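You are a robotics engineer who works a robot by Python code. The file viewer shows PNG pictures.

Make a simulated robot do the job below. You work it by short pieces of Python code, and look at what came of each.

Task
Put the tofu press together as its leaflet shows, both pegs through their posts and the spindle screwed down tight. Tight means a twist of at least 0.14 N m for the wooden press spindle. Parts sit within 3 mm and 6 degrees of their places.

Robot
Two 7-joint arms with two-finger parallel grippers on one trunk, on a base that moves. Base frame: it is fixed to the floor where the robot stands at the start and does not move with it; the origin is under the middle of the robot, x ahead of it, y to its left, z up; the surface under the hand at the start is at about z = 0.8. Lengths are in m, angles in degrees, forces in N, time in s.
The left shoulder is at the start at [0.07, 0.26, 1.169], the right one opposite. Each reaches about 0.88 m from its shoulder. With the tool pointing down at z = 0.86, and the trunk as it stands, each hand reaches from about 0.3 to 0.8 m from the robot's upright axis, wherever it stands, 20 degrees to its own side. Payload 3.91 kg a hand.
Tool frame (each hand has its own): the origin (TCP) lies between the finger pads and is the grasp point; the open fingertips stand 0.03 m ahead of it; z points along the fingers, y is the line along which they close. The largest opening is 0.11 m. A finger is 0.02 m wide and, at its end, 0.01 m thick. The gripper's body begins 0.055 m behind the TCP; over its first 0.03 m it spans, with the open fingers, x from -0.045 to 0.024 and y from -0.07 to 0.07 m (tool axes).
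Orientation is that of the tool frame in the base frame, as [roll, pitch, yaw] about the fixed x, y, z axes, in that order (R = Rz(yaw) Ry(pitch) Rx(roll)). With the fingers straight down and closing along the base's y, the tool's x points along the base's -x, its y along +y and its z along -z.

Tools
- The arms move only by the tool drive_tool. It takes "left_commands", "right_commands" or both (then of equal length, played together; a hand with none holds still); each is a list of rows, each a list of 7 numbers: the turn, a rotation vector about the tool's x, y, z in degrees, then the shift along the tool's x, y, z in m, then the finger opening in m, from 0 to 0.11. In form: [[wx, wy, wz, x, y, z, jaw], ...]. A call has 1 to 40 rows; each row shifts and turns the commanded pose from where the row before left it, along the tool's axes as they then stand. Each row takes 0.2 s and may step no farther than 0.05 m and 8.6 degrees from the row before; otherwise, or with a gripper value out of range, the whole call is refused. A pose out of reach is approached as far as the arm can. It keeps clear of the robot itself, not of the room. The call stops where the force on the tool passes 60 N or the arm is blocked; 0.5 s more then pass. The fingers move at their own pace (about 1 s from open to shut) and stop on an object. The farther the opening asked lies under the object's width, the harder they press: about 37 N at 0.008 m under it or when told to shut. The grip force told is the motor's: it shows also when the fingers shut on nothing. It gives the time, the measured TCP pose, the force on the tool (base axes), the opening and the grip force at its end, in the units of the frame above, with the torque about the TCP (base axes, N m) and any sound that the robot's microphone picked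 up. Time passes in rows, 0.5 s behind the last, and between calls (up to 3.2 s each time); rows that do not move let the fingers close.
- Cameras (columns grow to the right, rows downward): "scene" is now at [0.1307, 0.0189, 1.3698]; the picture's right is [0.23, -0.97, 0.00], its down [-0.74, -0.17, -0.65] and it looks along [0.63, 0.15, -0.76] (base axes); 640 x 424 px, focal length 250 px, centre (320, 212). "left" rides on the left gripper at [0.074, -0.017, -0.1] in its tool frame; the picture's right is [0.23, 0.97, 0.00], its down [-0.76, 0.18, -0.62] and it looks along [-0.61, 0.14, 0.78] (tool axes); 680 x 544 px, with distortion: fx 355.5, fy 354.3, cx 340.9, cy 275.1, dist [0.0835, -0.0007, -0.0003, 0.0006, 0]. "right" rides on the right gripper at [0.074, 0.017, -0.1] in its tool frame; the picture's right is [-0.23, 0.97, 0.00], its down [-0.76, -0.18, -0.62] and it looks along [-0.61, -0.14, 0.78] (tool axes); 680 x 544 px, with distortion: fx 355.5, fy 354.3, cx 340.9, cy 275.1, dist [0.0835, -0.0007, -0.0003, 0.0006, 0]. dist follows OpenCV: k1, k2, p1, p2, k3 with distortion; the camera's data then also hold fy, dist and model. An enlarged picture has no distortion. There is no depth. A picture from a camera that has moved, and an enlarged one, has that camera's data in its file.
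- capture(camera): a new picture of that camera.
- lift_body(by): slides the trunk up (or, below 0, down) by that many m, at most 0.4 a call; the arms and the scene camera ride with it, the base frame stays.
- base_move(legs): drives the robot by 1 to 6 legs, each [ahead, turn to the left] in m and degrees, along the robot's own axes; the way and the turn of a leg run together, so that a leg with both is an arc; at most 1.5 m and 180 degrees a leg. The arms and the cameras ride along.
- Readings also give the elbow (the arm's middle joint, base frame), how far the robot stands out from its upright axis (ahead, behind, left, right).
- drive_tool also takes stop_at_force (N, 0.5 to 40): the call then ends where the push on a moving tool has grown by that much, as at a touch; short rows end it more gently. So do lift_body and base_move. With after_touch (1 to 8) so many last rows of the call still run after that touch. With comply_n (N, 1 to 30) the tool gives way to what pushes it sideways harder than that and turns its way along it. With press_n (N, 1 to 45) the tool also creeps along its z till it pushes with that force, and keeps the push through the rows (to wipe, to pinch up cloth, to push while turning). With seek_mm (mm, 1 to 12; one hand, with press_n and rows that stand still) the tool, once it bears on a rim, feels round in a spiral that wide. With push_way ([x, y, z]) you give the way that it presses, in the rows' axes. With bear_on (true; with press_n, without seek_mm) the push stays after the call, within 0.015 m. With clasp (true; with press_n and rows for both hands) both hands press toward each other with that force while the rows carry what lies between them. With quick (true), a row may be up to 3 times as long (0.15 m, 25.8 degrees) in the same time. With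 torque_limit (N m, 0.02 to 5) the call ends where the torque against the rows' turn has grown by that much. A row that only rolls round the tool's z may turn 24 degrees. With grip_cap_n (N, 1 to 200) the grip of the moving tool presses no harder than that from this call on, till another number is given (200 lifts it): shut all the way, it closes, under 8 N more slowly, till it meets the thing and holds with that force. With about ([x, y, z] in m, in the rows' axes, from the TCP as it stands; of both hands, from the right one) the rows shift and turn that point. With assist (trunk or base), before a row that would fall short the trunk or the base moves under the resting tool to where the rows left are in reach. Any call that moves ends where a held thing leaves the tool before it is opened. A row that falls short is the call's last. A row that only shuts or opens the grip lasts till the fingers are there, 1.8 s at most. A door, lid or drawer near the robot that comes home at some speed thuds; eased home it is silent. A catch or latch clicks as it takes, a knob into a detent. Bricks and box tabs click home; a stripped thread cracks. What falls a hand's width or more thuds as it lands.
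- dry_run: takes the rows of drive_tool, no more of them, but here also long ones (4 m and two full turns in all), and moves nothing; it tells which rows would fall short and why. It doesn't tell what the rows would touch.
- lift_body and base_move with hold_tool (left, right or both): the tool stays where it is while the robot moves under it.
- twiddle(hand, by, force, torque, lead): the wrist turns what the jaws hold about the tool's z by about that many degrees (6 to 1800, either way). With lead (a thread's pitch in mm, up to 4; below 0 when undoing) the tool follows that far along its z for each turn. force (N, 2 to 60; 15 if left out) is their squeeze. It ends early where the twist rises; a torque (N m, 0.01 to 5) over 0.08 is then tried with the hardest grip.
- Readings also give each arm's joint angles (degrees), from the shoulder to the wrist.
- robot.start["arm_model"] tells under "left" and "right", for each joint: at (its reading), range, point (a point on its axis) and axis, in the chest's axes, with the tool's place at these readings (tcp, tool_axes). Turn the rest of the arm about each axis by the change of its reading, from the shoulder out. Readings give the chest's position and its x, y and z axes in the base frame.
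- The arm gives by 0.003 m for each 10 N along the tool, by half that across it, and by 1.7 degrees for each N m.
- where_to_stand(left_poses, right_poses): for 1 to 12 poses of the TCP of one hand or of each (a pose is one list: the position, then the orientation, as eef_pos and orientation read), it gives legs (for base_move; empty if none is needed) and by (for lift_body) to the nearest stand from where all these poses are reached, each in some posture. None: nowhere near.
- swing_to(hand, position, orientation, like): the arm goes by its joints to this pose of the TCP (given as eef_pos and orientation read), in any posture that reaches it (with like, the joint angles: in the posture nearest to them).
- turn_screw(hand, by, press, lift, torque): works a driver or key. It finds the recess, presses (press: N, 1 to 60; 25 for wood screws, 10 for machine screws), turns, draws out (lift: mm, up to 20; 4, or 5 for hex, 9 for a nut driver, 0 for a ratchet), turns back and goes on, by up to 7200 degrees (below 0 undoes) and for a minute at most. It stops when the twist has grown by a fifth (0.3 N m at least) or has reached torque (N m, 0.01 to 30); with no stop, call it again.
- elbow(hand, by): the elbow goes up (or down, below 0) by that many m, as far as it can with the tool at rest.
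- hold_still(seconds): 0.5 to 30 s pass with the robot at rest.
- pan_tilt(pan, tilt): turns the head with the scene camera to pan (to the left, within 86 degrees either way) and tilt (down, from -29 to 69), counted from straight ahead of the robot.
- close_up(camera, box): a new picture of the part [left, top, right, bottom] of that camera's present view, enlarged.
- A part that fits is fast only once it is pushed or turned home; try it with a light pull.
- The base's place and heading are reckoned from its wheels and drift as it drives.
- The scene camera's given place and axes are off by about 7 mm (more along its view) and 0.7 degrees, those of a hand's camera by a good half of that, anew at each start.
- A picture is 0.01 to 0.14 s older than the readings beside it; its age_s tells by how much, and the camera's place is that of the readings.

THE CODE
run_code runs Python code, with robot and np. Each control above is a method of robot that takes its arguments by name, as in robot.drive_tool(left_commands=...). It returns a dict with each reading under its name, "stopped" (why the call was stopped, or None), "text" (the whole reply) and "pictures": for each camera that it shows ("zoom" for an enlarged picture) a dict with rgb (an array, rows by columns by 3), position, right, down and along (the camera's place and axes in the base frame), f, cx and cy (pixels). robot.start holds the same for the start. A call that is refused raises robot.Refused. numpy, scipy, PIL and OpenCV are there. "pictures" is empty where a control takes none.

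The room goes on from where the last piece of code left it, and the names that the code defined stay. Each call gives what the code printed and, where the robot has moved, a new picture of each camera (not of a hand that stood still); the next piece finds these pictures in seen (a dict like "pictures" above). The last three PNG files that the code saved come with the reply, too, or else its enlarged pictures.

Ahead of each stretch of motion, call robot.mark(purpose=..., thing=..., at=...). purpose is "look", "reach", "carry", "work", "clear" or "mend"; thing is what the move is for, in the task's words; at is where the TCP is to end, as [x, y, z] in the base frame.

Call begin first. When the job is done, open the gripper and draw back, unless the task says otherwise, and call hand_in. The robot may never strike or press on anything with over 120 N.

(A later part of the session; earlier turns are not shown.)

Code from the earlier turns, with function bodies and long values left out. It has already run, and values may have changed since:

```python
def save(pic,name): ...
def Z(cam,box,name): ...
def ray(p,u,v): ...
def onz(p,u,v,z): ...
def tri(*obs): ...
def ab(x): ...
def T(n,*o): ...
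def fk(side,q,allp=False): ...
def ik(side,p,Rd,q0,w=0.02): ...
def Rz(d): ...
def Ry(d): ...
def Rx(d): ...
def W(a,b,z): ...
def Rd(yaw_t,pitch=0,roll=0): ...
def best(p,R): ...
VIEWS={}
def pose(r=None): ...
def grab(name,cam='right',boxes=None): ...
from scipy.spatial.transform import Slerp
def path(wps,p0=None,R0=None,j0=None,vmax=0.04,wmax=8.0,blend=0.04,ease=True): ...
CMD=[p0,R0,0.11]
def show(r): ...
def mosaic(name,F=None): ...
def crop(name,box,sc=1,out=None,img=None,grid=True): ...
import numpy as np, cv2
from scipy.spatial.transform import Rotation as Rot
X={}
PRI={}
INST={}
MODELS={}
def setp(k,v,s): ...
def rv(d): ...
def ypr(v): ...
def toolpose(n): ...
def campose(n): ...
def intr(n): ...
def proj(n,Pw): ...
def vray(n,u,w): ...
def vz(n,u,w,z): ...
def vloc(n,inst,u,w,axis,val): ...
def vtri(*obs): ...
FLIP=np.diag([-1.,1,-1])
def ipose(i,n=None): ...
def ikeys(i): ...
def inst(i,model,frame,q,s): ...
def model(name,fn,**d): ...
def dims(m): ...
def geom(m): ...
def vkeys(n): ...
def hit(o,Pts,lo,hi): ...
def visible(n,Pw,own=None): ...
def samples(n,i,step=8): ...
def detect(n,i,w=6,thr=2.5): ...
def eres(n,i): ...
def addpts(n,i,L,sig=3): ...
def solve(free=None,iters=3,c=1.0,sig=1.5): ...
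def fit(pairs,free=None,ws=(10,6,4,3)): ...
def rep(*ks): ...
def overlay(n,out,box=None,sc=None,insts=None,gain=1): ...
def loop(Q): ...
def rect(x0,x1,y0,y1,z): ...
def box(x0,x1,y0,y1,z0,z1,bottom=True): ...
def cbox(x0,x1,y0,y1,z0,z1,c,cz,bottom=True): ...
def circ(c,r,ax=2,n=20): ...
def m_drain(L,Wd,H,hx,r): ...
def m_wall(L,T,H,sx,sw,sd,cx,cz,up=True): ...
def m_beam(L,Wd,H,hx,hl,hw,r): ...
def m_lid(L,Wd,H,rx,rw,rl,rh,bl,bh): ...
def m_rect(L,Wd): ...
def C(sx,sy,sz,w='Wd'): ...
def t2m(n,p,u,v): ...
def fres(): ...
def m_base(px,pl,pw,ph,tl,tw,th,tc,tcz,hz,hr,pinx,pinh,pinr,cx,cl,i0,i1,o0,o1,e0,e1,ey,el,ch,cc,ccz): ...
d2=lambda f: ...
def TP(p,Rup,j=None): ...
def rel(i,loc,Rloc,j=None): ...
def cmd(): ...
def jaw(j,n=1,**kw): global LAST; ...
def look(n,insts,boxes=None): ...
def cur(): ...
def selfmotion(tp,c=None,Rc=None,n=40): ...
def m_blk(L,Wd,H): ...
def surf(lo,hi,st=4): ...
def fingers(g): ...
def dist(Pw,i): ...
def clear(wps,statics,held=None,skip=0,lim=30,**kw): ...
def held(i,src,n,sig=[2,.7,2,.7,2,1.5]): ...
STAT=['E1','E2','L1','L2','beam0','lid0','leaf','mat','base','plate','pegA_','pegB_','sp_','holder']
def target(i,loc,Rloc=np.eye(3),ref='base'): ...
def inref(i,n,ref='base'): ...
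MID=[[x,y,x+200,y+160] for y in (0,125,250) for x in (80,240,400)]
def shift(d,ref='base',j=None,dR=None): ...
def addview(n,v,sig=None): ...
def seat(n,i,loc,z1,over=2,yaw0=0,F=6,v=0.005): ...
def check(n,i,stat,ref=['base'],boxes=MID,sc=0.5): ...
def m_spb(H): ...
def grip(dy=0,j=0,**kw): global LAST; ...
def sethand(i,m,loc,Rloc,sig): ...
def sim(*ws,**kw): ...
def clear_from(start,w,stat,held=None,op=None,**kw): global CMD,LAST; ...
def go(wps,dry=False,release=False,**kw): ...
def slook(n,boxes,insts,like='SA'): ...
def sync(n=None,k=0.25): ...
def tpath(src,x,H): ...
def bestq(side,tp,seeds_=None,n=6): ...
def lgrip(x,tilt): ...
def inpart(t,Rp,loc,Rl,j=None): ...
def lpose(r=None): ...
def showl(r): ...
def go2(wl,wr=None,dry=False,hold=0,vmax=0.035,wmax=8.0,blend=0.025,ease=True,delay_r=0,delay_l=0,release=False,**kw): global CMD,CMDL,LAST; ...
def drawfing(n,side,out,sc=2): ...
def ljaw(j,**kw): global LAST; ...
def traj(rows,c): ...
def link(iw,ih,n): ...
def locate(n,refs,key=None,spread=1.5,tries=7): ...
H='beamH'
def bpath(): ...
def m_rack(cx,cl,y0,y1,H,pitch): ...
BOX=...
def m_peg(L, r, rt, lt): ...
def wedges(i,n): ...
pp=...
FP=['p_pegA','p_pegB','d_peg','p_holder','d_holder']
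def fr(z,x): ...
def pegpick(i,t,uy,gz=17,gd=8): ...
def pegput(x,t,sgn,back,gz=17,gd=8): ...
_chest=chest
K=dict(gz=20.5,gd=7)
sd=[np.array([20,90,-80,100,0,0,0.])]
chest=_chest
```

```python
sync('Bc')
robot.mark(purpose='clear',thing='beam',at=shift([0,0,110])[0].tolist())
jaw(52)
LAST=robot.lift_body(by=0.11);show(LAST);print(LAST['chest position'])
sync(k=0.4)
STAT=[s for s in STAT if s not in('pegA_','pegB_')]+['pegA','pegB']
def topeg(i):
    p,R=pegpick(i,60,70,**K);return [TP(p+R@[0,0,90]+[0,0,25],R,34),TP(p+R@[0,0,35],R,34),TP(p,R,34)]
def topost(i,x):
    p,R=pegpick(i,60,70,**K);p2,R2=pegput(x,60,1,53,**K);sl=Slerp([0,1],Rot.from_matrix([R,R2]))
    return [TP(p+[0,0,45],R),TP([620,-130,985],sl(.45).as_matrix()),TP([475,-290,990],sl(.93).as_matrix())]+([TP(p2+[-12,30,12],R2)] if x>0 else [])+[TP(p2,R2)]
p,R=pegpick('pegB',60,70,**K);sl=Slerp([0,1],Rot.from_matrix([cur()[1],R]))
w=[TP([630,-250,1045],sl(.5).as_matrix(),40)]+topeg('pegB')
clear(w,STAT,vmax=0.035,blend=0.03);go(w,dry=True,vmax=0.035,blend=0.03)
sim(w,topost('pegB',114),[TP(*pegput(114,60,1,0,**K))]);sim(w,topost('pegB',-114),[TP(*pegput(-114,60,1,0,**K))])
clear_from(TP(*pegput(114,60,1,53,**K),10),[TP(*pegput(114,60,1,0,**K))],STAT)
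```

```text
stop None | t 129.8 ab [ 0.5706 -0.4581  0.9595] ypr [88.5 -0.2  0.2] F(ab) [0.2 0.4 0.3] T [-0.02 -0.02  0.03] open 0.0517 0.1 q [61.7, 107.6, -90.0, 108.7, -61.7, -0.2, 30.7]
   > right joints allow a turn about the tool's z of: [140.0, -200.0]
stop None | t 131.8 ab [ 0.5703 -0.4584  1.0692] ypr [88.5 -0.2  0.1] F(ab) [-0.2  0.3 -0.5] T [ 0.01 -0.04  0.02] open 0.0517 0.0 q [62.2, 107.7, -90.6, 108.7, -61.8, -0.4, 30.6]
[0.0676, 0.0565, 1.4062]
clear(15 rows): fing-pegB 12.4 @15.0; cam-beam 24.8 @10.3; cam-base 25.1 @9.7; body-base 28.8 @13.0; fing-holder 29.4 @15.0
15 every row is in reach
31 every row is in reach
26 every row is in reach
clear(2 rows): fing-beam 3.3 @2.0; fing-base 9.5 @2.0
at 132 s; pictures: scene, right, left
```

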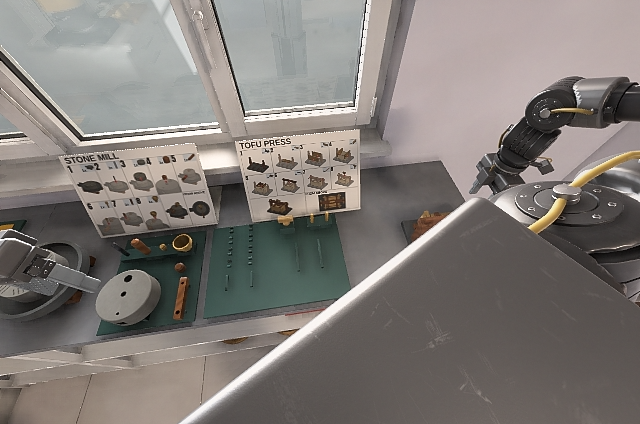

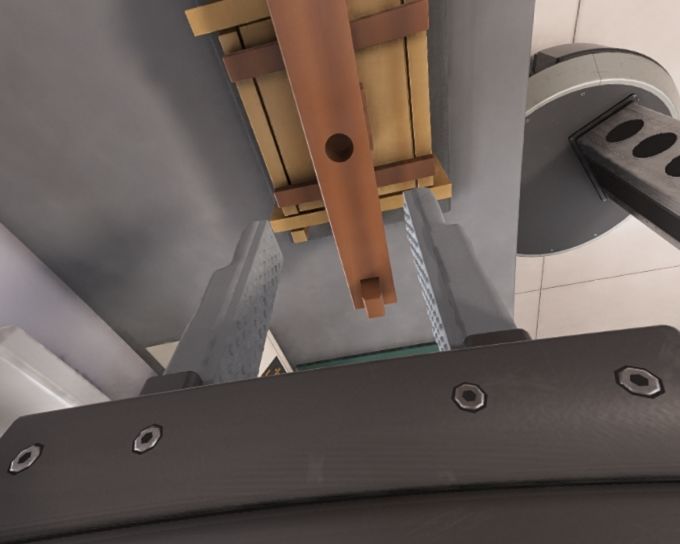

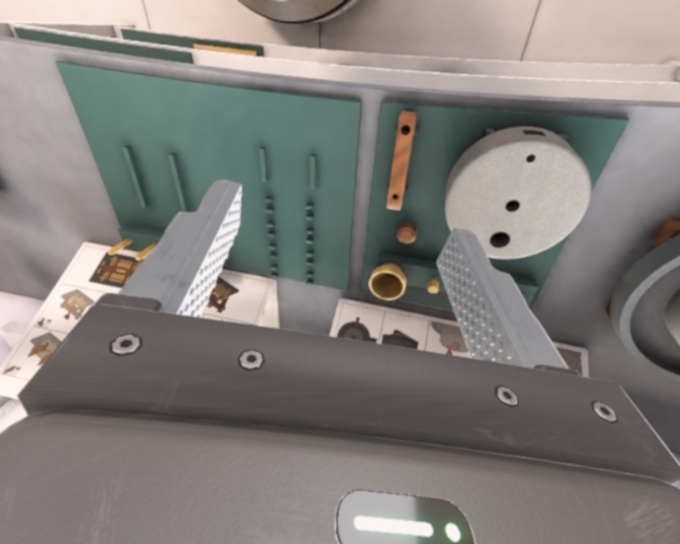

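```python
look('Bd',BOX);locate('Bd',['base','WF','WB','ER','beam'],tries=3);fit([('Bd','EL'),('Bd','lid')],['p_EL','p_lid'],ws=(6,4,3));rep('p_EL','p_lid')
def topeg(i):
    p,R=pegpick(i,60,70,**K);return [TP(p+R@[0,0,65]+[0,0,30],R,30),TP(p+R@[0,0,22],R,30)]
w=[TP([650,-200,1050],sl(.5).as_matrix(),40)]+topeg('pegB')
m=clear(w,STAT,vmax=0.035,blend=0.03);t=go(w,dry=True,vmax=0.035,blend=0.03)
if m>7 and 'every' in t:
    robot.mark(purpose='reach',thing='first peg',at=TP(*pegpick('pegB',60,70,**K))[0].tolist())
    go(w,vmax=0.035,blend=0.03,hold=1);print(ab(LAST['right_elbow']))
    look('Pa',['pegA','pegB','holder','mat','leaf','rack','sp_'])
    locate('Pa',['pegA','pegB','holder','rack'])
    overlay('Pa','a.png',[0,0,2272,1391])
```

```text
Bd/base:94,0.78 Bd/WF:35,1.31 Bd/WB:77,1.02 Bd/ER:29,1.44 Bd/beam:104,0.47
[172, 173, 174] v_Bd [-0.33  0.76 -1.42  0.09  0.05  0.03] +- [0.11 0.18 0.12 0.06 0.04 0.03]
Bd/EL:48,0.50 Bd/lid:218,1.09
p_EL [-71.47   0.61  -0.08 -90.02  -0.02  -0.17] +- [0.23 0.11 0.15 0.11 0.13 0.19]
p_lid [ 0.38 -0.5  57.4  -0.2  -0.04  0.05] +- [0.08 0.07 0.21 0.06 0.09 0.09]
clear(15 rows): fing-pegB 15.0 @15.0
15 every row is in reach
stop None | t 135.2 ab [ 0.6857 -0.082   0.8957] ypr [ 70.2 -60.2   0.1] F(ab) [-0.  -0.3  0.4] T [-0.04 -0.02  0.  ] open 0.0299 0.1 q [38.7, 60.6, -101.9, 82.9, 23.6, 13.3, 62.1]
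   > right joints allow a turn about the tool's z of: [120.0, -250.0]
   err mm [-1.7  1.2 -0.5] deg [ 0.21 -0.02  0.29]
[ 0.5298 -0.3867  1.239 ]
Pa/pegA:60,0.64 Pa/pegB:30,2.49 Pa/holder:180,0.62 Pa/rack:191,0.54
[230, 228, 136, 232, 227, 232, 121] v_Pa [ 0.63  0.49  0.94  0.04 -0.12 -0.09] +- [0.09 0.12 0.07 0.02 0.05 0.02]
a.png Pa box [0, 0, 2272, 1391] scale 0.528
at 135 s; pictures: scene, right, a.png
```

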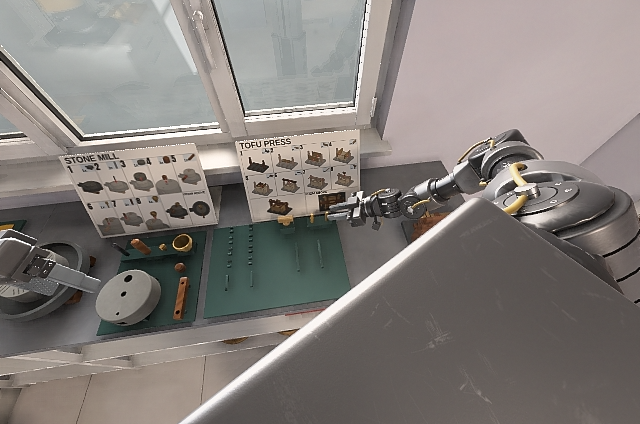

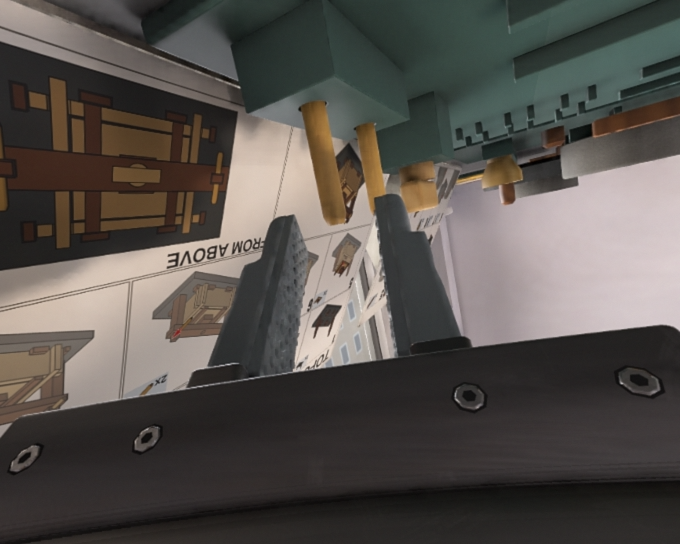

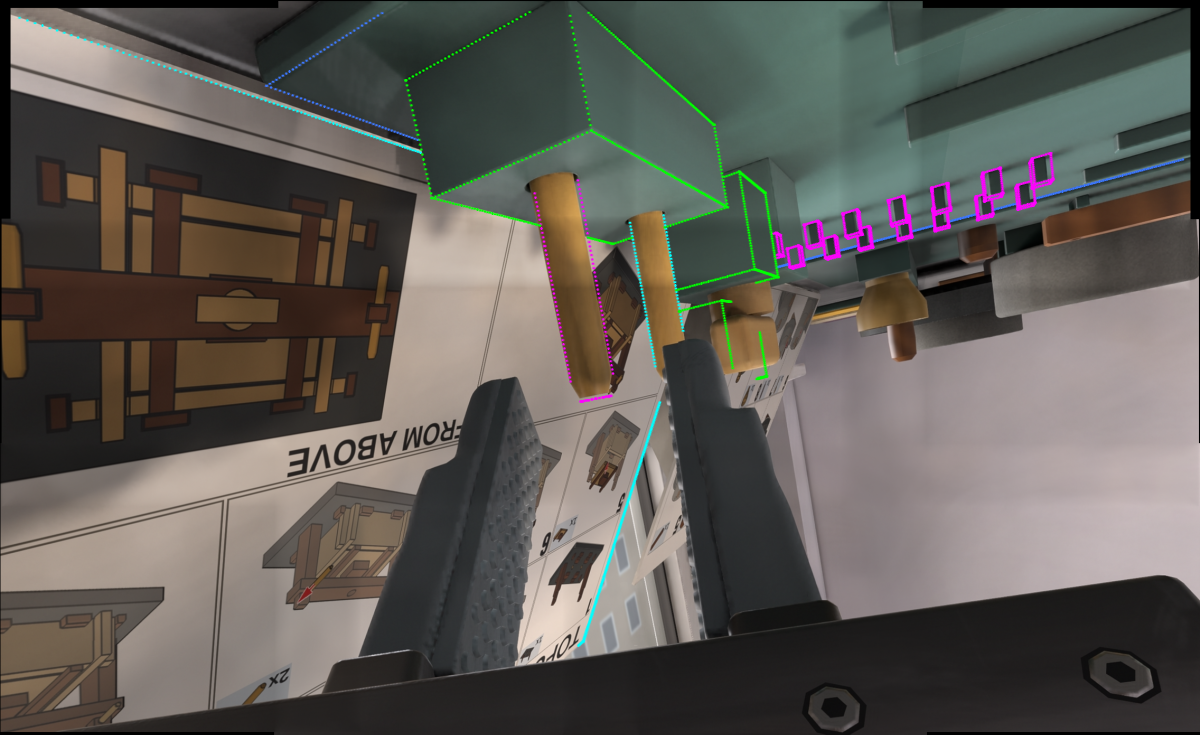

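```python
PRI['p_pegB'][1][4:]=.4;PRI['p_pegA'][1][4:]=.4
X['p_pegB'][:3]=[700.4,-48.8,881.1];X['p_pegB'][3:]=0
pp+=[('Pa',i) for i in ['pegA','pegB','holder','rack']]
fit(pp,ws=(6,4,3));rep('he','v_Pa','v_T','p_pegA','p_pegB','d_peg','p_base')
sync('Pa')
go([TP(*pegpick('pegB',60,70,**K),20)],vmax=0.012,hold=1)
look('Pb',['pegA','pegB','holder','rack'],MID)
locate('Pb',['pegA','pegB','holder','rack'],tries=3)
p,R=toolpose('Pb');print('grip point in tool',R.T@(X['p_pegB'][:3]-[0,0,7]-p),R.T@[0,0,-1])
overlay('Pb','a.png',sc=.5)
```

```text
A/pegA:19,0.20 A/pegB:22,0.38 A/holder:79,0.19 J/pegA:70,0.22 J/holder:53,0.25 T/pegA:26,0.22 T/pegB:25,0.46 T/holder:96,0.09 SN/pegA:20,0.26 SN/pegB:14,0.23 SN/holder:76,0.25 SV/pegA:20,0.27 SV/pegB:12,0.24 SV/holder:75,0.24 Pa/pegA:60,0.47 Pa/pegB:78,0.21 Pa/holder:179,0.26 Pa/rack:186,0.46
he [ 72.28  17.84 -95.02   0.19  -0.01  -0.04] +- [0.15 0.13 0.25 0.02 0.02 0.05]
v_Pa [ 0.47  0.02  0.66  0.06 -0.04 -0.1 ] +- [0.3  0.34 0.25 0.04 0.06 0.04]
v_T [ 0.41 -0.47 -0.16  0.05  0.06  0.09] +- [0.31 0.32 0.27 0.06 0.05 0.03]
p_pegA [699.67   5.25 880.94   0.     0.03   0.04] +- [0.26 0.25 0.3  0.01 0.17 0.11]
p_pegB [700.27 -48.74 880.81  -0.    -0.05   0.01] +- [0.27 0.28 0.26 0.01 0.15 0.21]
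d_peg L=72.00 r=5.04 rt=3.48 lt=5.00
p_base [ 569.75 -457.68  826.12  -91.54    0.      0.01] +- [0.19 0.2  0.29 0.05 0.02 0.02]
stop None | t 136.2 ab [ 0.6953 -0.0651  0.8842] ypr [ 70.4 -59.7  -0.2] F(ab) [ 0.1 -0.7  0. ] T [-0.   -0.01 -0.01] open 0.0197 0.1 q [38.9, 57.5, -101.2, 79.3, 22.4, 13.2, 62.7]
   > right joints allow a turn about the tool's z of: [120.0, -250.0]
   err mm [1.1 0.3 0.1] deg [-0.32  0.01  0.23]
Pb/pegA:44,0.26 Pb/pegB:74,0.24 Pb/holder:188,0.25 Pb/rack:163,0.49
[317, 319, 319] v_Pb [-0.27 -0.01 -0.62  0.06 -0.01 -0.07] +- [0.05 0.08 0.04 0.02 0.04 0.01]
grip point in tool [-0.3436  0.62   20.1822] [0.8641 0.0016 0.5033]
a.png Pb box [466, 0, 1760, 893] scale 0.500
at 136 s; pictures: scene, right, a.png
```

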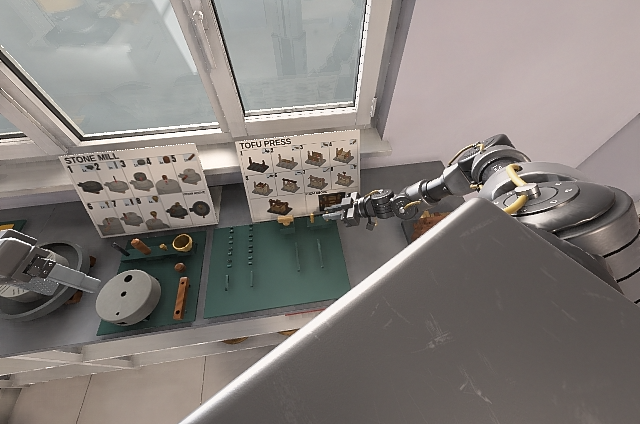

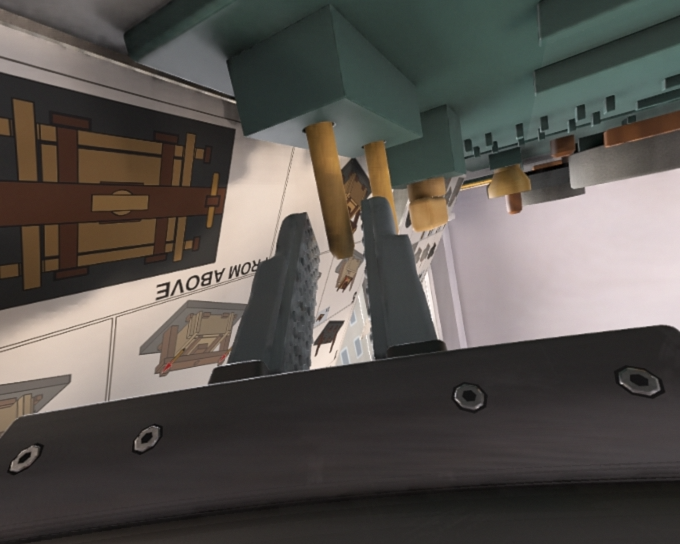

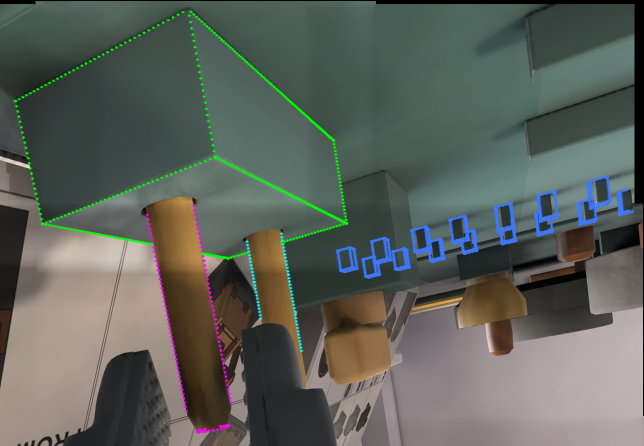

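```python
def heldpeg(i,src,n):
    p,R=toolpose(n);R=R@FLIP;t,Rp=ipose(src);tl=R.T@(t-p);z=R.T@Rp[:,2];tl[1]=0
    inst(i,'peg','hand',[*tl,0,np.degrees(np.arctan2(z[0],z[2])),0],[.3,.5,.3,.001,.6,1]);print(X['p_'+i])
def pegtarget(H,x,back,dz=0):
    tb,Rb=ipose('base');q=X['p_'+H];R0=pegput(x,60,1,0,**K)[1];d=Rb[:,1];z=R0@ypr(q[3:])[:,2]
    Rh=Rot.from_rotvec(np.cross(z,-d)).as_matrix()@R0
    return tb+Rb@[x,-36-back,128.7+dz]-Rh@q[:3],Rh
def topost(H,x):
    p,R=cur();p2,R2=pegtarget(H,x,53,4);sl=Slerp([0,1],Rot.from_matrix([R,R2]))
    return [TP(p+[0,0,65],R),TP([620,-130,1000],sl(.45).as_matrix()),TP([468,-270,1005],sl(.93).as_matrix())]+([TP(p2+[-8,35,20],R2)] if x>0 else [TP(p2+[-8,10,14],R2)])+[TP(p2,R2)]
H='pegBH';heldpeg(H,'pegB','Pb');sync('Pb');grip(0.5)
STAT.remove('pegB')
w=topost(H,114.05)
m=clear(w,STAT,H,skip=2,vmax=0.035,blend=0.025);t=go(w,dry=True,vmax=0.035,blend=0.025)
if m>3 and 'every' in t and LAST['right_finger_force']>30 and LAST['right_opening']>0.006:
    robot.mark(purpose='carry',thing='first peg',at=TP(*pegtarget(H,114,0))[0].tolist())
    go(w,vmax=0.035,blend=0.025,hold=1)
    look('Pc',BOX+[H])
    overlay('Pc','a.png',[0,0,2272,1391])
```

```text
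[  6.3923   0.     -16.659    0.      59.754    0.    ]
stop None | t 137.2 ab [ 0.6947 -0.0652  0.8844] ypr [ 70.5 -59.7  -0.3] F(ab) [-0.1  0.1  0.3] T [0.04 0.02 0.03] open 0.0083 37.1 q [38.9, 57.5, -101.2, 79.5, 22.4, 13.1, 62.6]
   > right joints allow a turn about the tool's z of: [120.0, -250.0]
clear(27 rows): held-beam 6.8 @27.0; held-base 10.0 @27.0
27 every row is in reach
stop None | t 145.4 ab [ 0.4739 -0.5687  0.9769] ypr [178.4  30.1  -0.2] F(ab) [ 0.3 -0.9  0.2] T [ 0.03 -0.   -0.02] open 0.0083 37.2 q [-54.1, 25.6, 71.3, 96.3, -63.7, -17.2, -124.3]
   > right joints allow a turn about the tool's z of: [300.0, -50.0]
   err mm [-1.   0.5  0.5] deg [0.18 0.15 0.04]
a.png Pc box [0, 0, 2272, 1391] scale 0.528
at 145 s; pictures: scene, right, a.png
```

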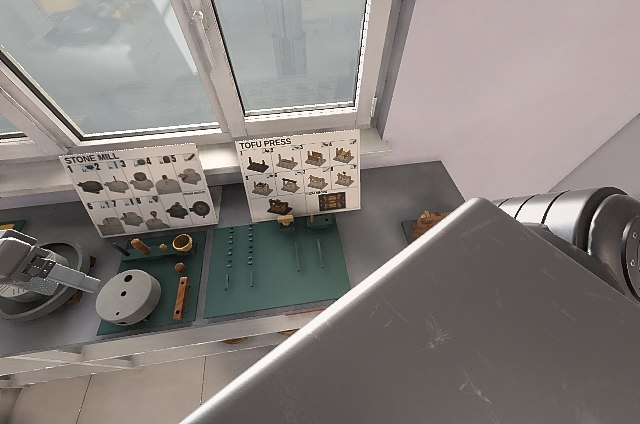

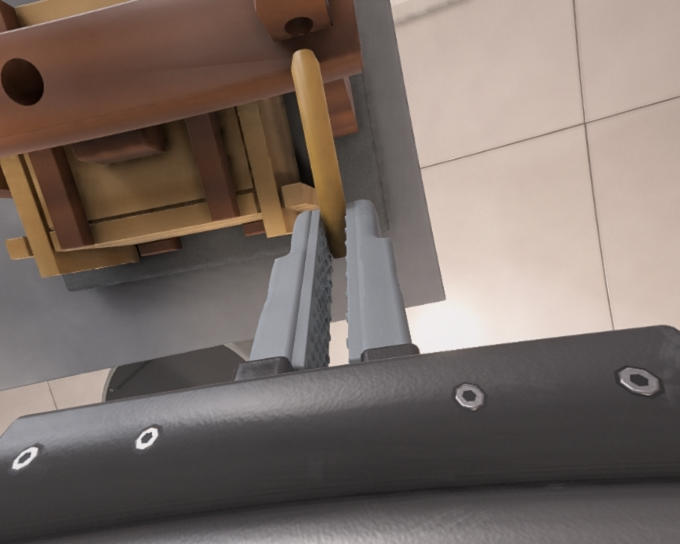

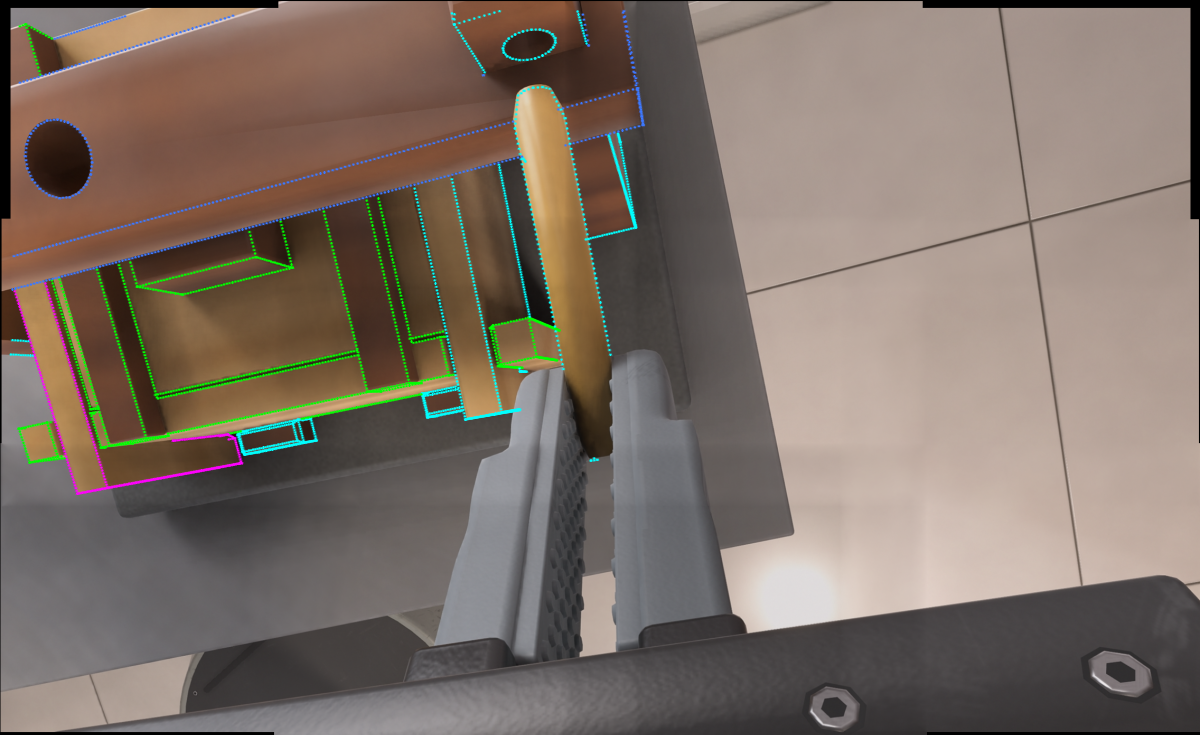

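```python
def pegstate(H,n):
    t,R=ipose(H,n);tb,Rb=ipose('base');a=Rb.T@(t-tb);b=Rb.T@(t-R[:,2]*dims('peg')['L']-tb);print('rear',a.round(2),'tip',b.round(2),'mid',((a+b)/2).round(2));return a,b
print(ab(LAST['right_elbow']))
locate('Pc',['base','beam','ER','EL','WF'],tries=3,spread=1)
fit([('Pc',H)],['p_'+H,'d_peg'],ws=(6,4,3));rep('p_'+H,'d_peg');pegstate(H,'Pc')
overlay('Pc','a.png',[800,0,1300,900])
```

```text
[ 0.1298 -0.4602  1.2057]
Pc/base:244,0.73 Pc/beam:92,1.66 Pc/ER:55,1.57 Pc/EL:101,0.91 Pc/WF:140,0.45
[270, 269, 270] v_Pc [-0.02 -0.18  0.1  -0.01 -0.02  0.  ] +- [0.07 0.06 0.1  0.03 0.03 0.02]
Pc/pegBH:86,0.03
p_pegBH [  6.37   0.05 -16.68   0.    59.81  -0.05] +- [0.2  0.07 0.24 0.   0.47 0.09]
d_peg L=72.51 r=5.03 rt=3.48 lt=3.78
rear [113.87 -90.43 133.57] tip [113.88 -17.93 133.4 ] mid [113.87 -54.18 133.49]
a.png Pc box [800, 0, 1300, 900] scale 1.000
at 145 s; pictures: a.png
```

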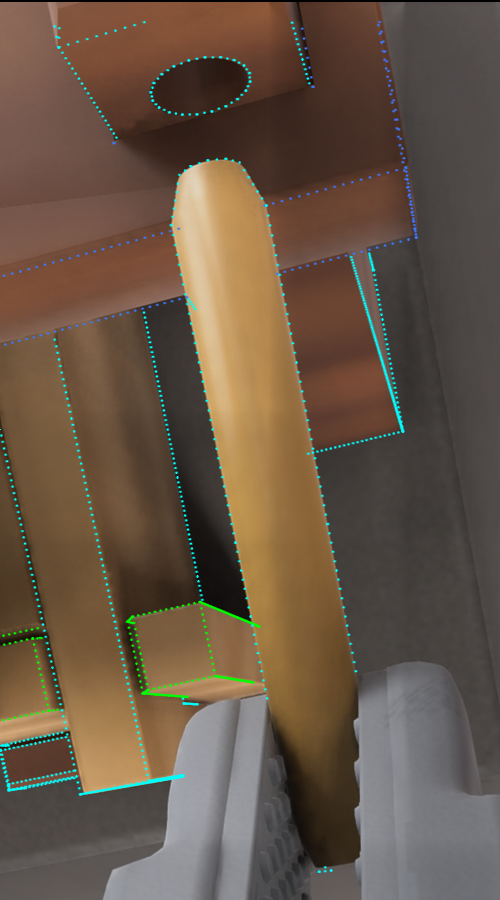

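```python
def insert(n,H,x,F=7):
    sync(n);a,b=pegstate(H,n);m=(a+b)/2;e=(m+b)/2;d=np.array([x-e[0],-m[1],128.75-e[2]])
    robot.mark(purpose='work',thing='peg through its post',at=shift(d)[0].tolist())
    return go([shift([d[0],-11-b[1],d[2]]),shift(d)],vmax=0.004,blend=0,ease=False,hold=2,stop_at_force=F)
insert('Pc',H,114.07)
look('Pd',BOX+[H]);locate('Pd',['base','beam','ER','EL','WF'],tries=5,spread=1.2);pegstate(H,'Pd')
overlay('Pd','a.png',[500,0,1500,900])
```

```text
rear [113.87 -90.43 133.57] tip [113.88 -17.93 133.4 ] mid [113.87 -54.18 133.49]
stop None | t 148.7 ab [ 0.5286 -0.5697  0.9722] ypr [178.4  29.9  -0.1] F(ab) [ 0.   1.5 -0.1] T [0.05 0.01 0.04] open 0.0083 37.2 q [-49.2, 32.2, 68.0, 90.8, -63.3, -19.8, -123.2]
   > right joints allow a turn about the tool's z of: [300.0, -60.0]
   err mm [ 1.   0.9 -0.4] deg [0.06 0.3  0.  ]
Pd/base:164,0.19 Pd/beam:118,0.81 Pd/ER:42,0.75 Pd/EL:62,0.58 Pd/WF:65,0.57
[227, 227, 128, 211, 269] v_Pd [ 0.21 -0.89 -0.05  0.18  0.02  0.06] +- [0.02 0.03 0.1  0.03 0.03 0.02]
rear [114.53 -35.1  128.7 ] tip [114.43  37.4  128.38] mid [114.48   1.15 128.54]
a.png Pd box [500, 0, 1500, 900] scale 1.000
at 149 s; pictures: scene, right, a.png
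```

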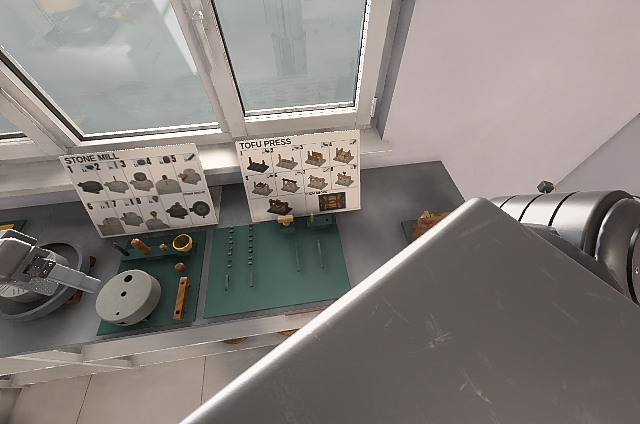

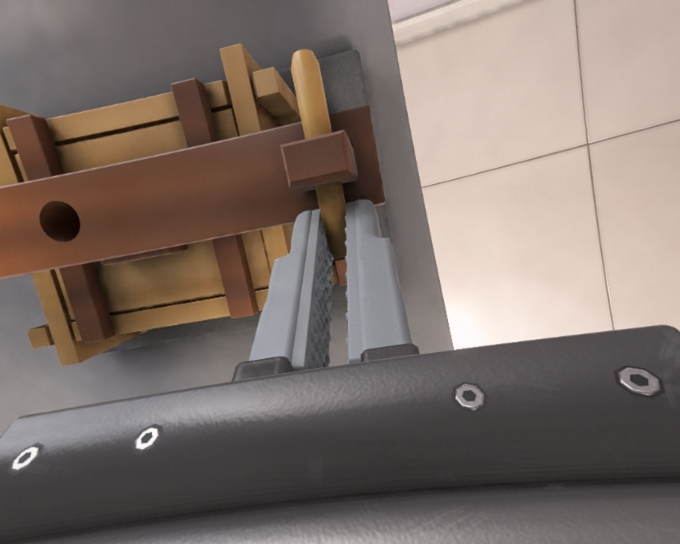

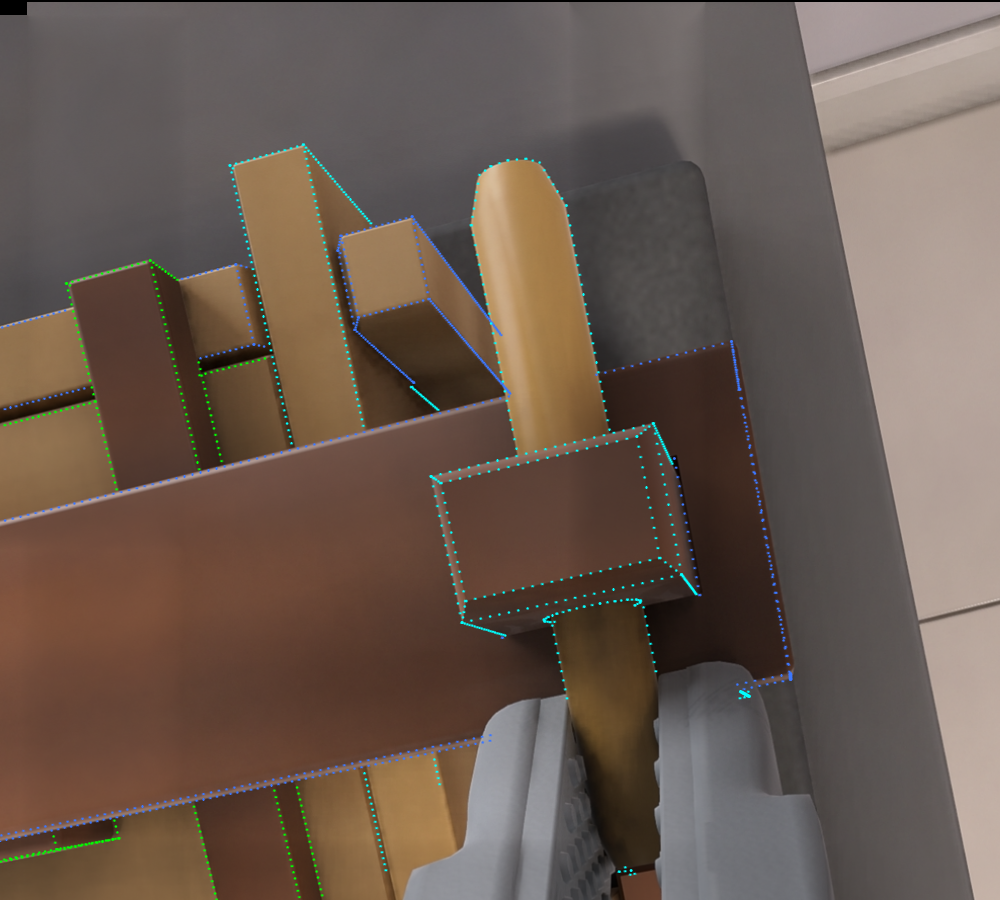

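```python
inst('pegR','peg','base',[114.1,-35.1,128.5,0,0,90],[.3,1,.3,1,.01,1]);STAT.append('pegR');BOX.append('pegR')
sync('Pd');CMD[2]=0.022
p0,R0=cur();p,R=pegpick('pegA',60,70,**K);sl=Slerp([0,1],Rot.from_matrix([R0,R]))
w=[TP(p0+R0@[0,0,55],R0),TP([500,-330,1035],sl(.2).as_matrix(),30),TP([620,-130,1005],sl(.65).as_matrix(),30)]+topeg('pegA')
m=clear(w,STAT,skip=1,vmax=0.035,blend=0.03);t=go(w,dry=True,vmax=0.035,blend=0.03)
if m>7 and 'every' in t:
    robot.mark(purpose='clear',thing='first peg',at=w[0][0].tolist())
    jaw(22)
    look('Pe',BOX,MID);locate('Pe',['base','beam','ER','WF'],tries=5,spread=1.2);fit([('Pe','pegR')],['p_pegR'],ws=(8,5,3));pegstate('pegR','Pe')
    robot.mark(purpose='reach',thing='second peg',at=TP(p,R)[0].tolist())
    go(w,vmax=0.035,blend=0.03,hold=1);print(ab(LAST['right_elbow']))
    look('Pf',['pegA','holder','mat','leaf','rack','sp_'])
    locate('Pf',['pegA','holder','rack'])
    overlay('Pf','a.png',[0,0,2272,1391],sc=.4)
```

```text
clear(25 rows): fing-pegA 15.0 @25.0; fing-pegR 15.5 @1.3; fing-base 23.1 @1.3; fing-beam 29.4 @1.3
25 every row is in reach
stop None | t 149.3 ab [ 0.5287 -0.5701  0.972 ] ypr [178.4  29.9  -0.1] F(ab) [ 0.7 -0.1  0.6] T [-0.01  0.    0.04] open 0.0225 0.0 q [-49.2, 32.2, 68.0, 90.8, -63.3, -19.8, -123.2]
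   > right joints allow a turn about the tool's z of: [300.0, -60.0]
Pe/base:215,0.13 Pe/beam:76,0.88 Pe/ER:42,1.01 Pe/WF:50,0.38
[184, 138, 141, 201, 232] v_Pe [ 0.23 -0.86 -0.12  0.09  0.02  0.05] +- [0.03 0.03 0.11 0.03 0.03 0.03]
Pe/pegR:92,0.29
rear [113.97 -34.9  128.55] tip [113.74  37.6  128.  ] mid [113.85   1.35 128.27]
stop None | t 155.0 ab [ 0.6868 -0.0294  0.8936] ypr [ 69.9 -59.9   0. ] F(ab) [-0.2  0.2 -0.7] T [ 0.04 -0.02  0.01] open 0.0293 0.1 q [1.1, 32.0, -2.5, 80.6, -46.9, -1.2, 17.3]
   > right joints allow a turn about the tool's z of: [180.0, -220.0]
   err mm [-0.3 -0.1 -1.6] deg [-0.09  0.03 -0.1 ]
[ 0.3952 -0.3306  1.0848]
Pf/pegA:78,0.25 Pf/holder:128,0.76 Pf/rack:214,0.53
[241, 240, 199, 239, 239, 241, 181] v_Pf [ 0.29  0.34  0.47  0.03 -0.1  -0.09] +- [0.06 0.07 0.05 0.02 0.04 0.02]
a.png Pf box [0, 0, 2272, 1391] scale 0.400
at 155 s; pictures: scene, right, a.png
```

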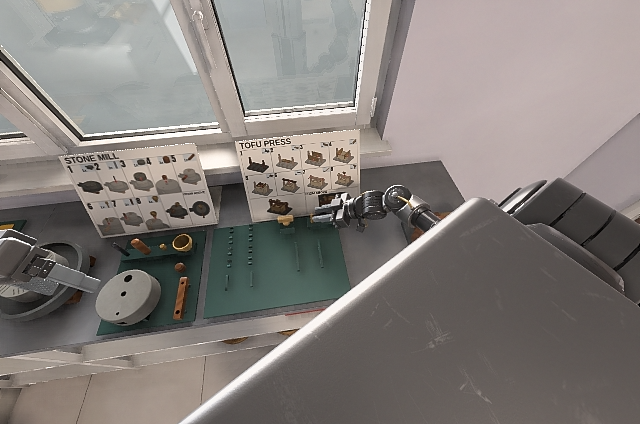

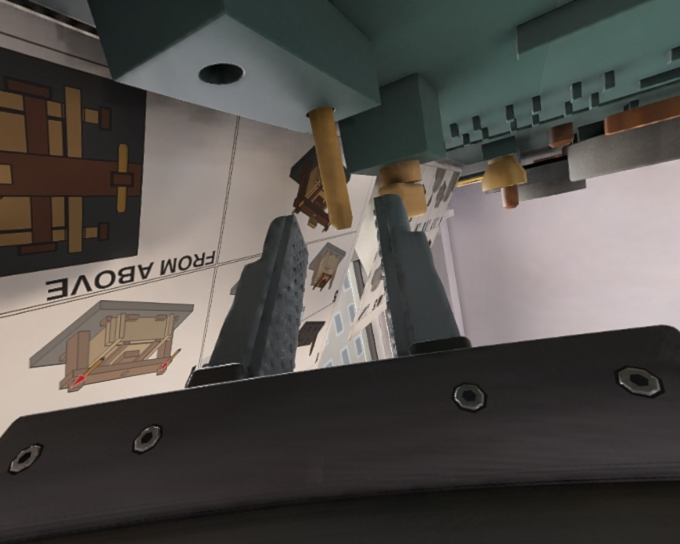

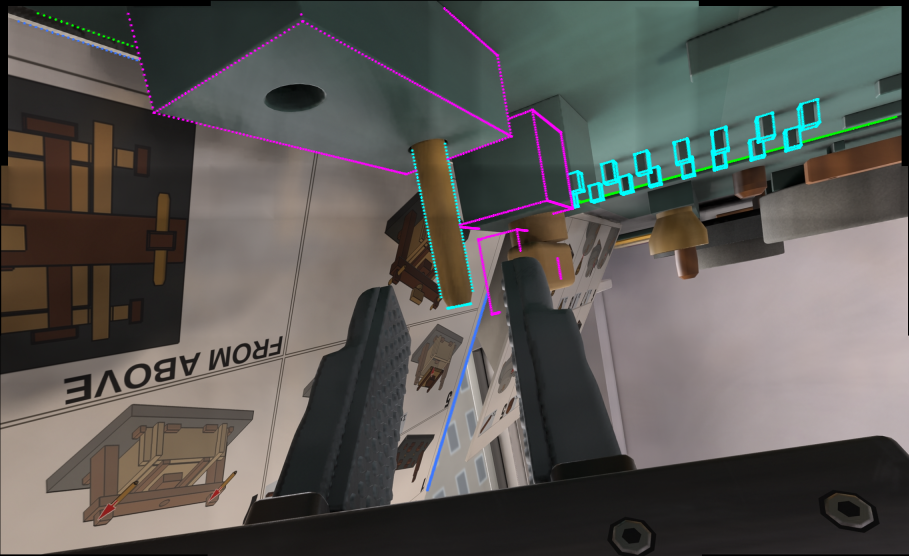

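```python
sync('Pf')
go([TP(*pegpick('pegA',60,70,**K),20)],vmax=0.012,hold=1)
look('Pg',['pegA','holder','rack'],MID)
locate('Pg',['pegA','holder','rack'],tries=3)
p,R=toolpose('Pg');g=R.T@(X['p_pegA'][:3]-[0,0,7]-p);print('grip point in tool',g,R.T@[0,0,-1])
assert np.linalg.norm(g-[0,0,20.5])<1.8
H='pegAH';heldpeg(H,'pegA','Pg');sync('Pg');grip(g[1]*.9)
STAT.remove('pegA')
w=topost(H,-114.05)
m=clear(w,STAT,H,skip=2,vmax=0.035,blend=0.025);t=go(w+[TP(*pegtarget(H,-114,0))],dry=True,vmax=0.035,blend=0.025)
if m>3 and 'every' in t and LAST['right_finger_force']>30 and LAST['right_opening']>0.006:
    robot.mark(purpose='carry',thing='second peg',at=TP(*pegtarget(H,-114,0))[0].tolist())
    go(w,vmax=0.035,blend=0.025,hold=1);print(ab(LAST['right_elbow']))
    look('Ph',BOX+[H])
    locate('Ph',['base','beam','ER','EL','WF'],tries=5,spread=1.2)
    fit([('Ph',H)],['p_'+H],ws=(6,4,3));rep('p_'+H);pegstate(H,'Ph')
    overlay('Ph','a.png',[0,0,2272,1391])
```

```text
stop None | t 156.3 ab [ 0.6937 -0.0109  0.8831] ypr [ 69.9 -59.9  -0.1] F(ab) [ 0.1 -0.   1.1] T [ 0.01 -0.    0.01] open 0.0192 0.1 q [4.0, 30.2, -4.6, 76.6, -45.9, -1.2, 15.2]
   > right joints allow a turn about the tool's z of: [180.0, -220.0]
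   err mm [ 0.1  0.5 -1.1] deg [-0.11 -0.01 -0.19]
Pg/pegA:75,0.48 Pg/holder:106,0.54 Pg/rack:178,0.55
[202, 204, 75] v_Pg [ 1.01  0.03 -0.35  0.02 -0.1  -0.05] +- [0.05 0.08 0.04 0.02 0.04 0.02]
grip point in tool [-0.7792  0.9296 19.299 ] [0.8657 0.0016 0.5006]
[  6.8388   0.     -15.7947   0.      59.9374   0.    ]
stop None | t 157.1 ab [ 0.6945 -0.0106  0.8839] ypr [ 69.9 -59.9   0. ] F(ab) [ 0.  -0.4 -0.3] T [ 0.01 -0.02 -0.01] open 0.0081 37.5 q [3.8, 30.2, -4.6, 76.9, -45.9, -1.4, 15.4]
   > right joints allow a turn about the tool's z of: [180.0, -220.0]
clear(21 rows): held-beam 6.6 @21.0; held-base 9.4 @21.0
22 every row is in reach
stop None | t 162.1 ab [ 0.4816 -0.3423  0.9779] ypr [178.6  29.9   0.2] F(ab) [ 0.5 -0.   0.5] T [0.   0.01 0.01] open 0.0081 36.6 q [-60.5, 31.3, 36.3, 133.5, -38.8, -47.6, -97.8]
   > right joints allow a turn about the tool's z of: [270.0, -70.0]
   err mm [-0.2 -1.   2. ] deg [-0.17  0.18  0.04]
[ 0.1407 -0.4832  1.228 ]
Ph/base:366,0.28 Ph/beam:75,0.58 Ph/ER:55,0.56 Ph/EL:67,1.08 Ph/WF:95,0.62
[370, 360, 373, 358, 346] v_Ph [-0.11  0.15 -0.65 -0.1  -0.05  0.01] +- [0.08 0.05 0.12 0.03 0.03 0.02]
Ph/pegAH:86,0.01
p_pegAH [  6.81   0.   -15.78   0.    60.09  -0.04] +- [0.19 0.07 0.26 0.   0.37 0.09]
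rear [-112.89  -89.55  133.95] tip [-113.    -17.05  134.04] mid [-112.95  -53.3   133.99]
a.png Ph box [0, 0, 2272, 1391] scale 0.528
at 162 s; pictures: scene, right, a.png
```

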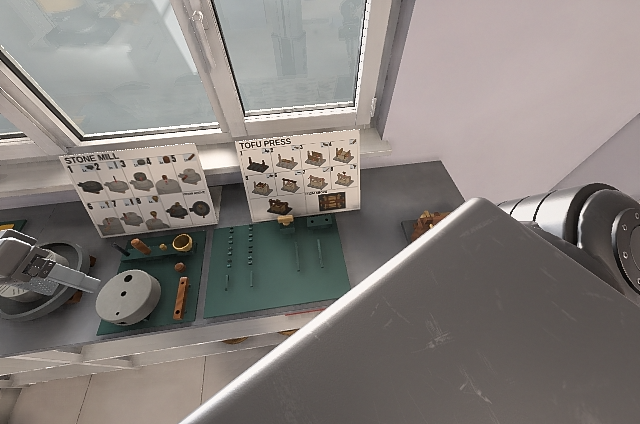

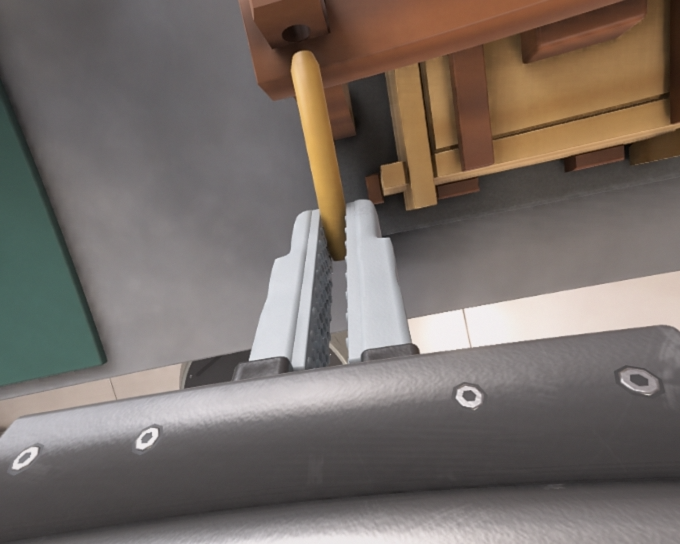

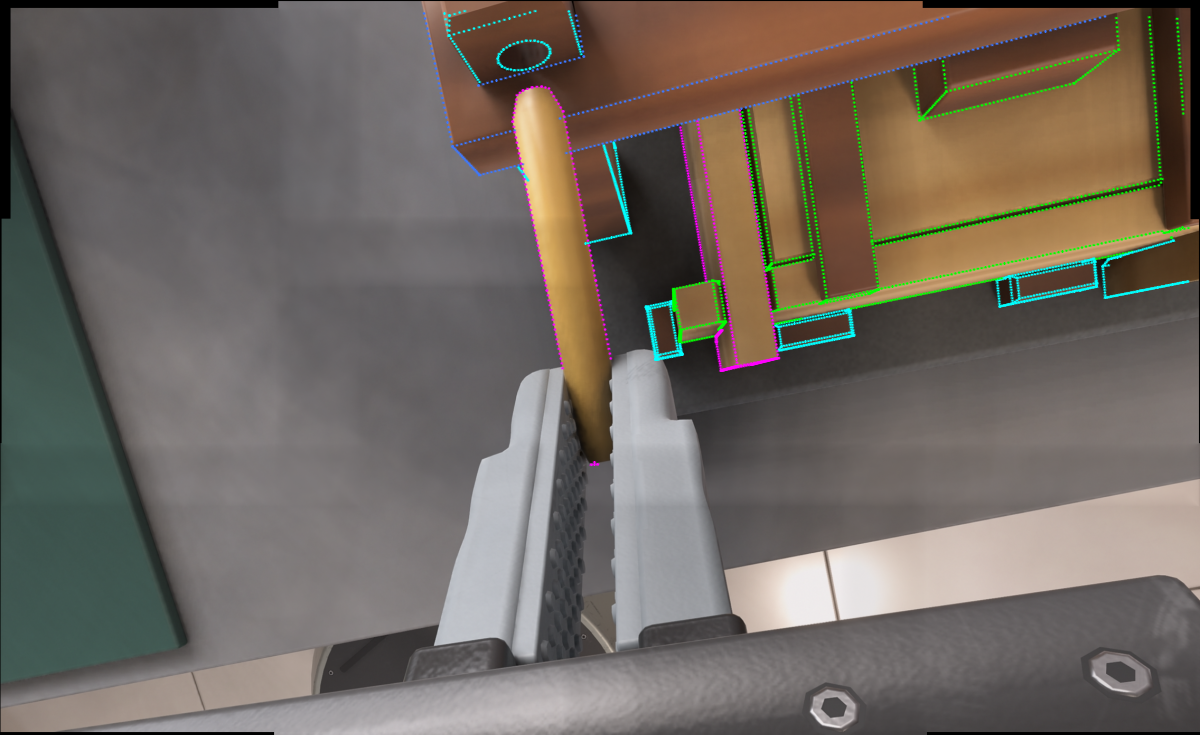

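```python
def insert(n,H,x,F=7):
    sync(n);a,b=pegstate(H,n);m=(a+b)/2;e=(m+b)/2;d=np.array([x-e[0],-m[1]-0.5,128.75-e[2]])
    robot.mark(purpose='work',thing='peg through its post',at=shift(d)[0].tolist())
    return go([shift([d[0],-11-b[1],d[2]]),shift(d)],vmax=0.004,blend=0,ease=False,hold=2,stop_at_force=F)
insert('Ph',H,-114.07)
look('Pi',BOX+[H]);locate('Pi',['base','beam','ER','EL','WF','WB'],tries=7,spread=1.2);pegstate(H,'Pi')
overlay('Pi','a.png',[500,0,1500,900],sc=.6)
crop('A',[700,60,1020,330],2.5,'b.png');crop('Pb',[1050,300,1400,850],1.5,'c.png');
```

```text
rear [-112.89  -89.55  133.95] tip [-113.    -17.05  134.04] mid [-112.95  -53.3   133.99]
stop None | t 165.5 ab [ 0.5338 -0.3412  0.9708] ypr [178.6  29.9   0.2] F(ab) [-0.1 -1.9  0.9] T [-0.02 -0.01 -0.06] open 0.0081 37.0 q [-52.0, 37.5, 35.3, 127.9, -46.5, -48.3, -90.4]
   > right joints allow a turn about the tool's z of: [260.0, -80.0]
   err mm [-0.3  1.4 -1.1] deg [-0.11  0.15  0.03]
Pi/base:208,0.25 Pi/beam:114,1.24 Pi/ER:10,0.90 Pi/EL:67,0.45 Pi/WF:75,0.69 Pi/WB:105,0.82
[322, 327, 172, 289, 322, 323, 325] v_Pi [ 0.91 -0.54  0.19  0.22  0.12 -0.03] +- [0.02 0.03 0.07 0.02 0.02 0.02]
rear [-114.64  -36.7   127.86] tip [-114.66   35.81  127.65] mid [-114.65   -0.44  127.76]
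a.png Pi box [500, 0, 1500, 900] scale 0.600
at 166 s; pictures: scene, right, a.png, b.png, c.png
```

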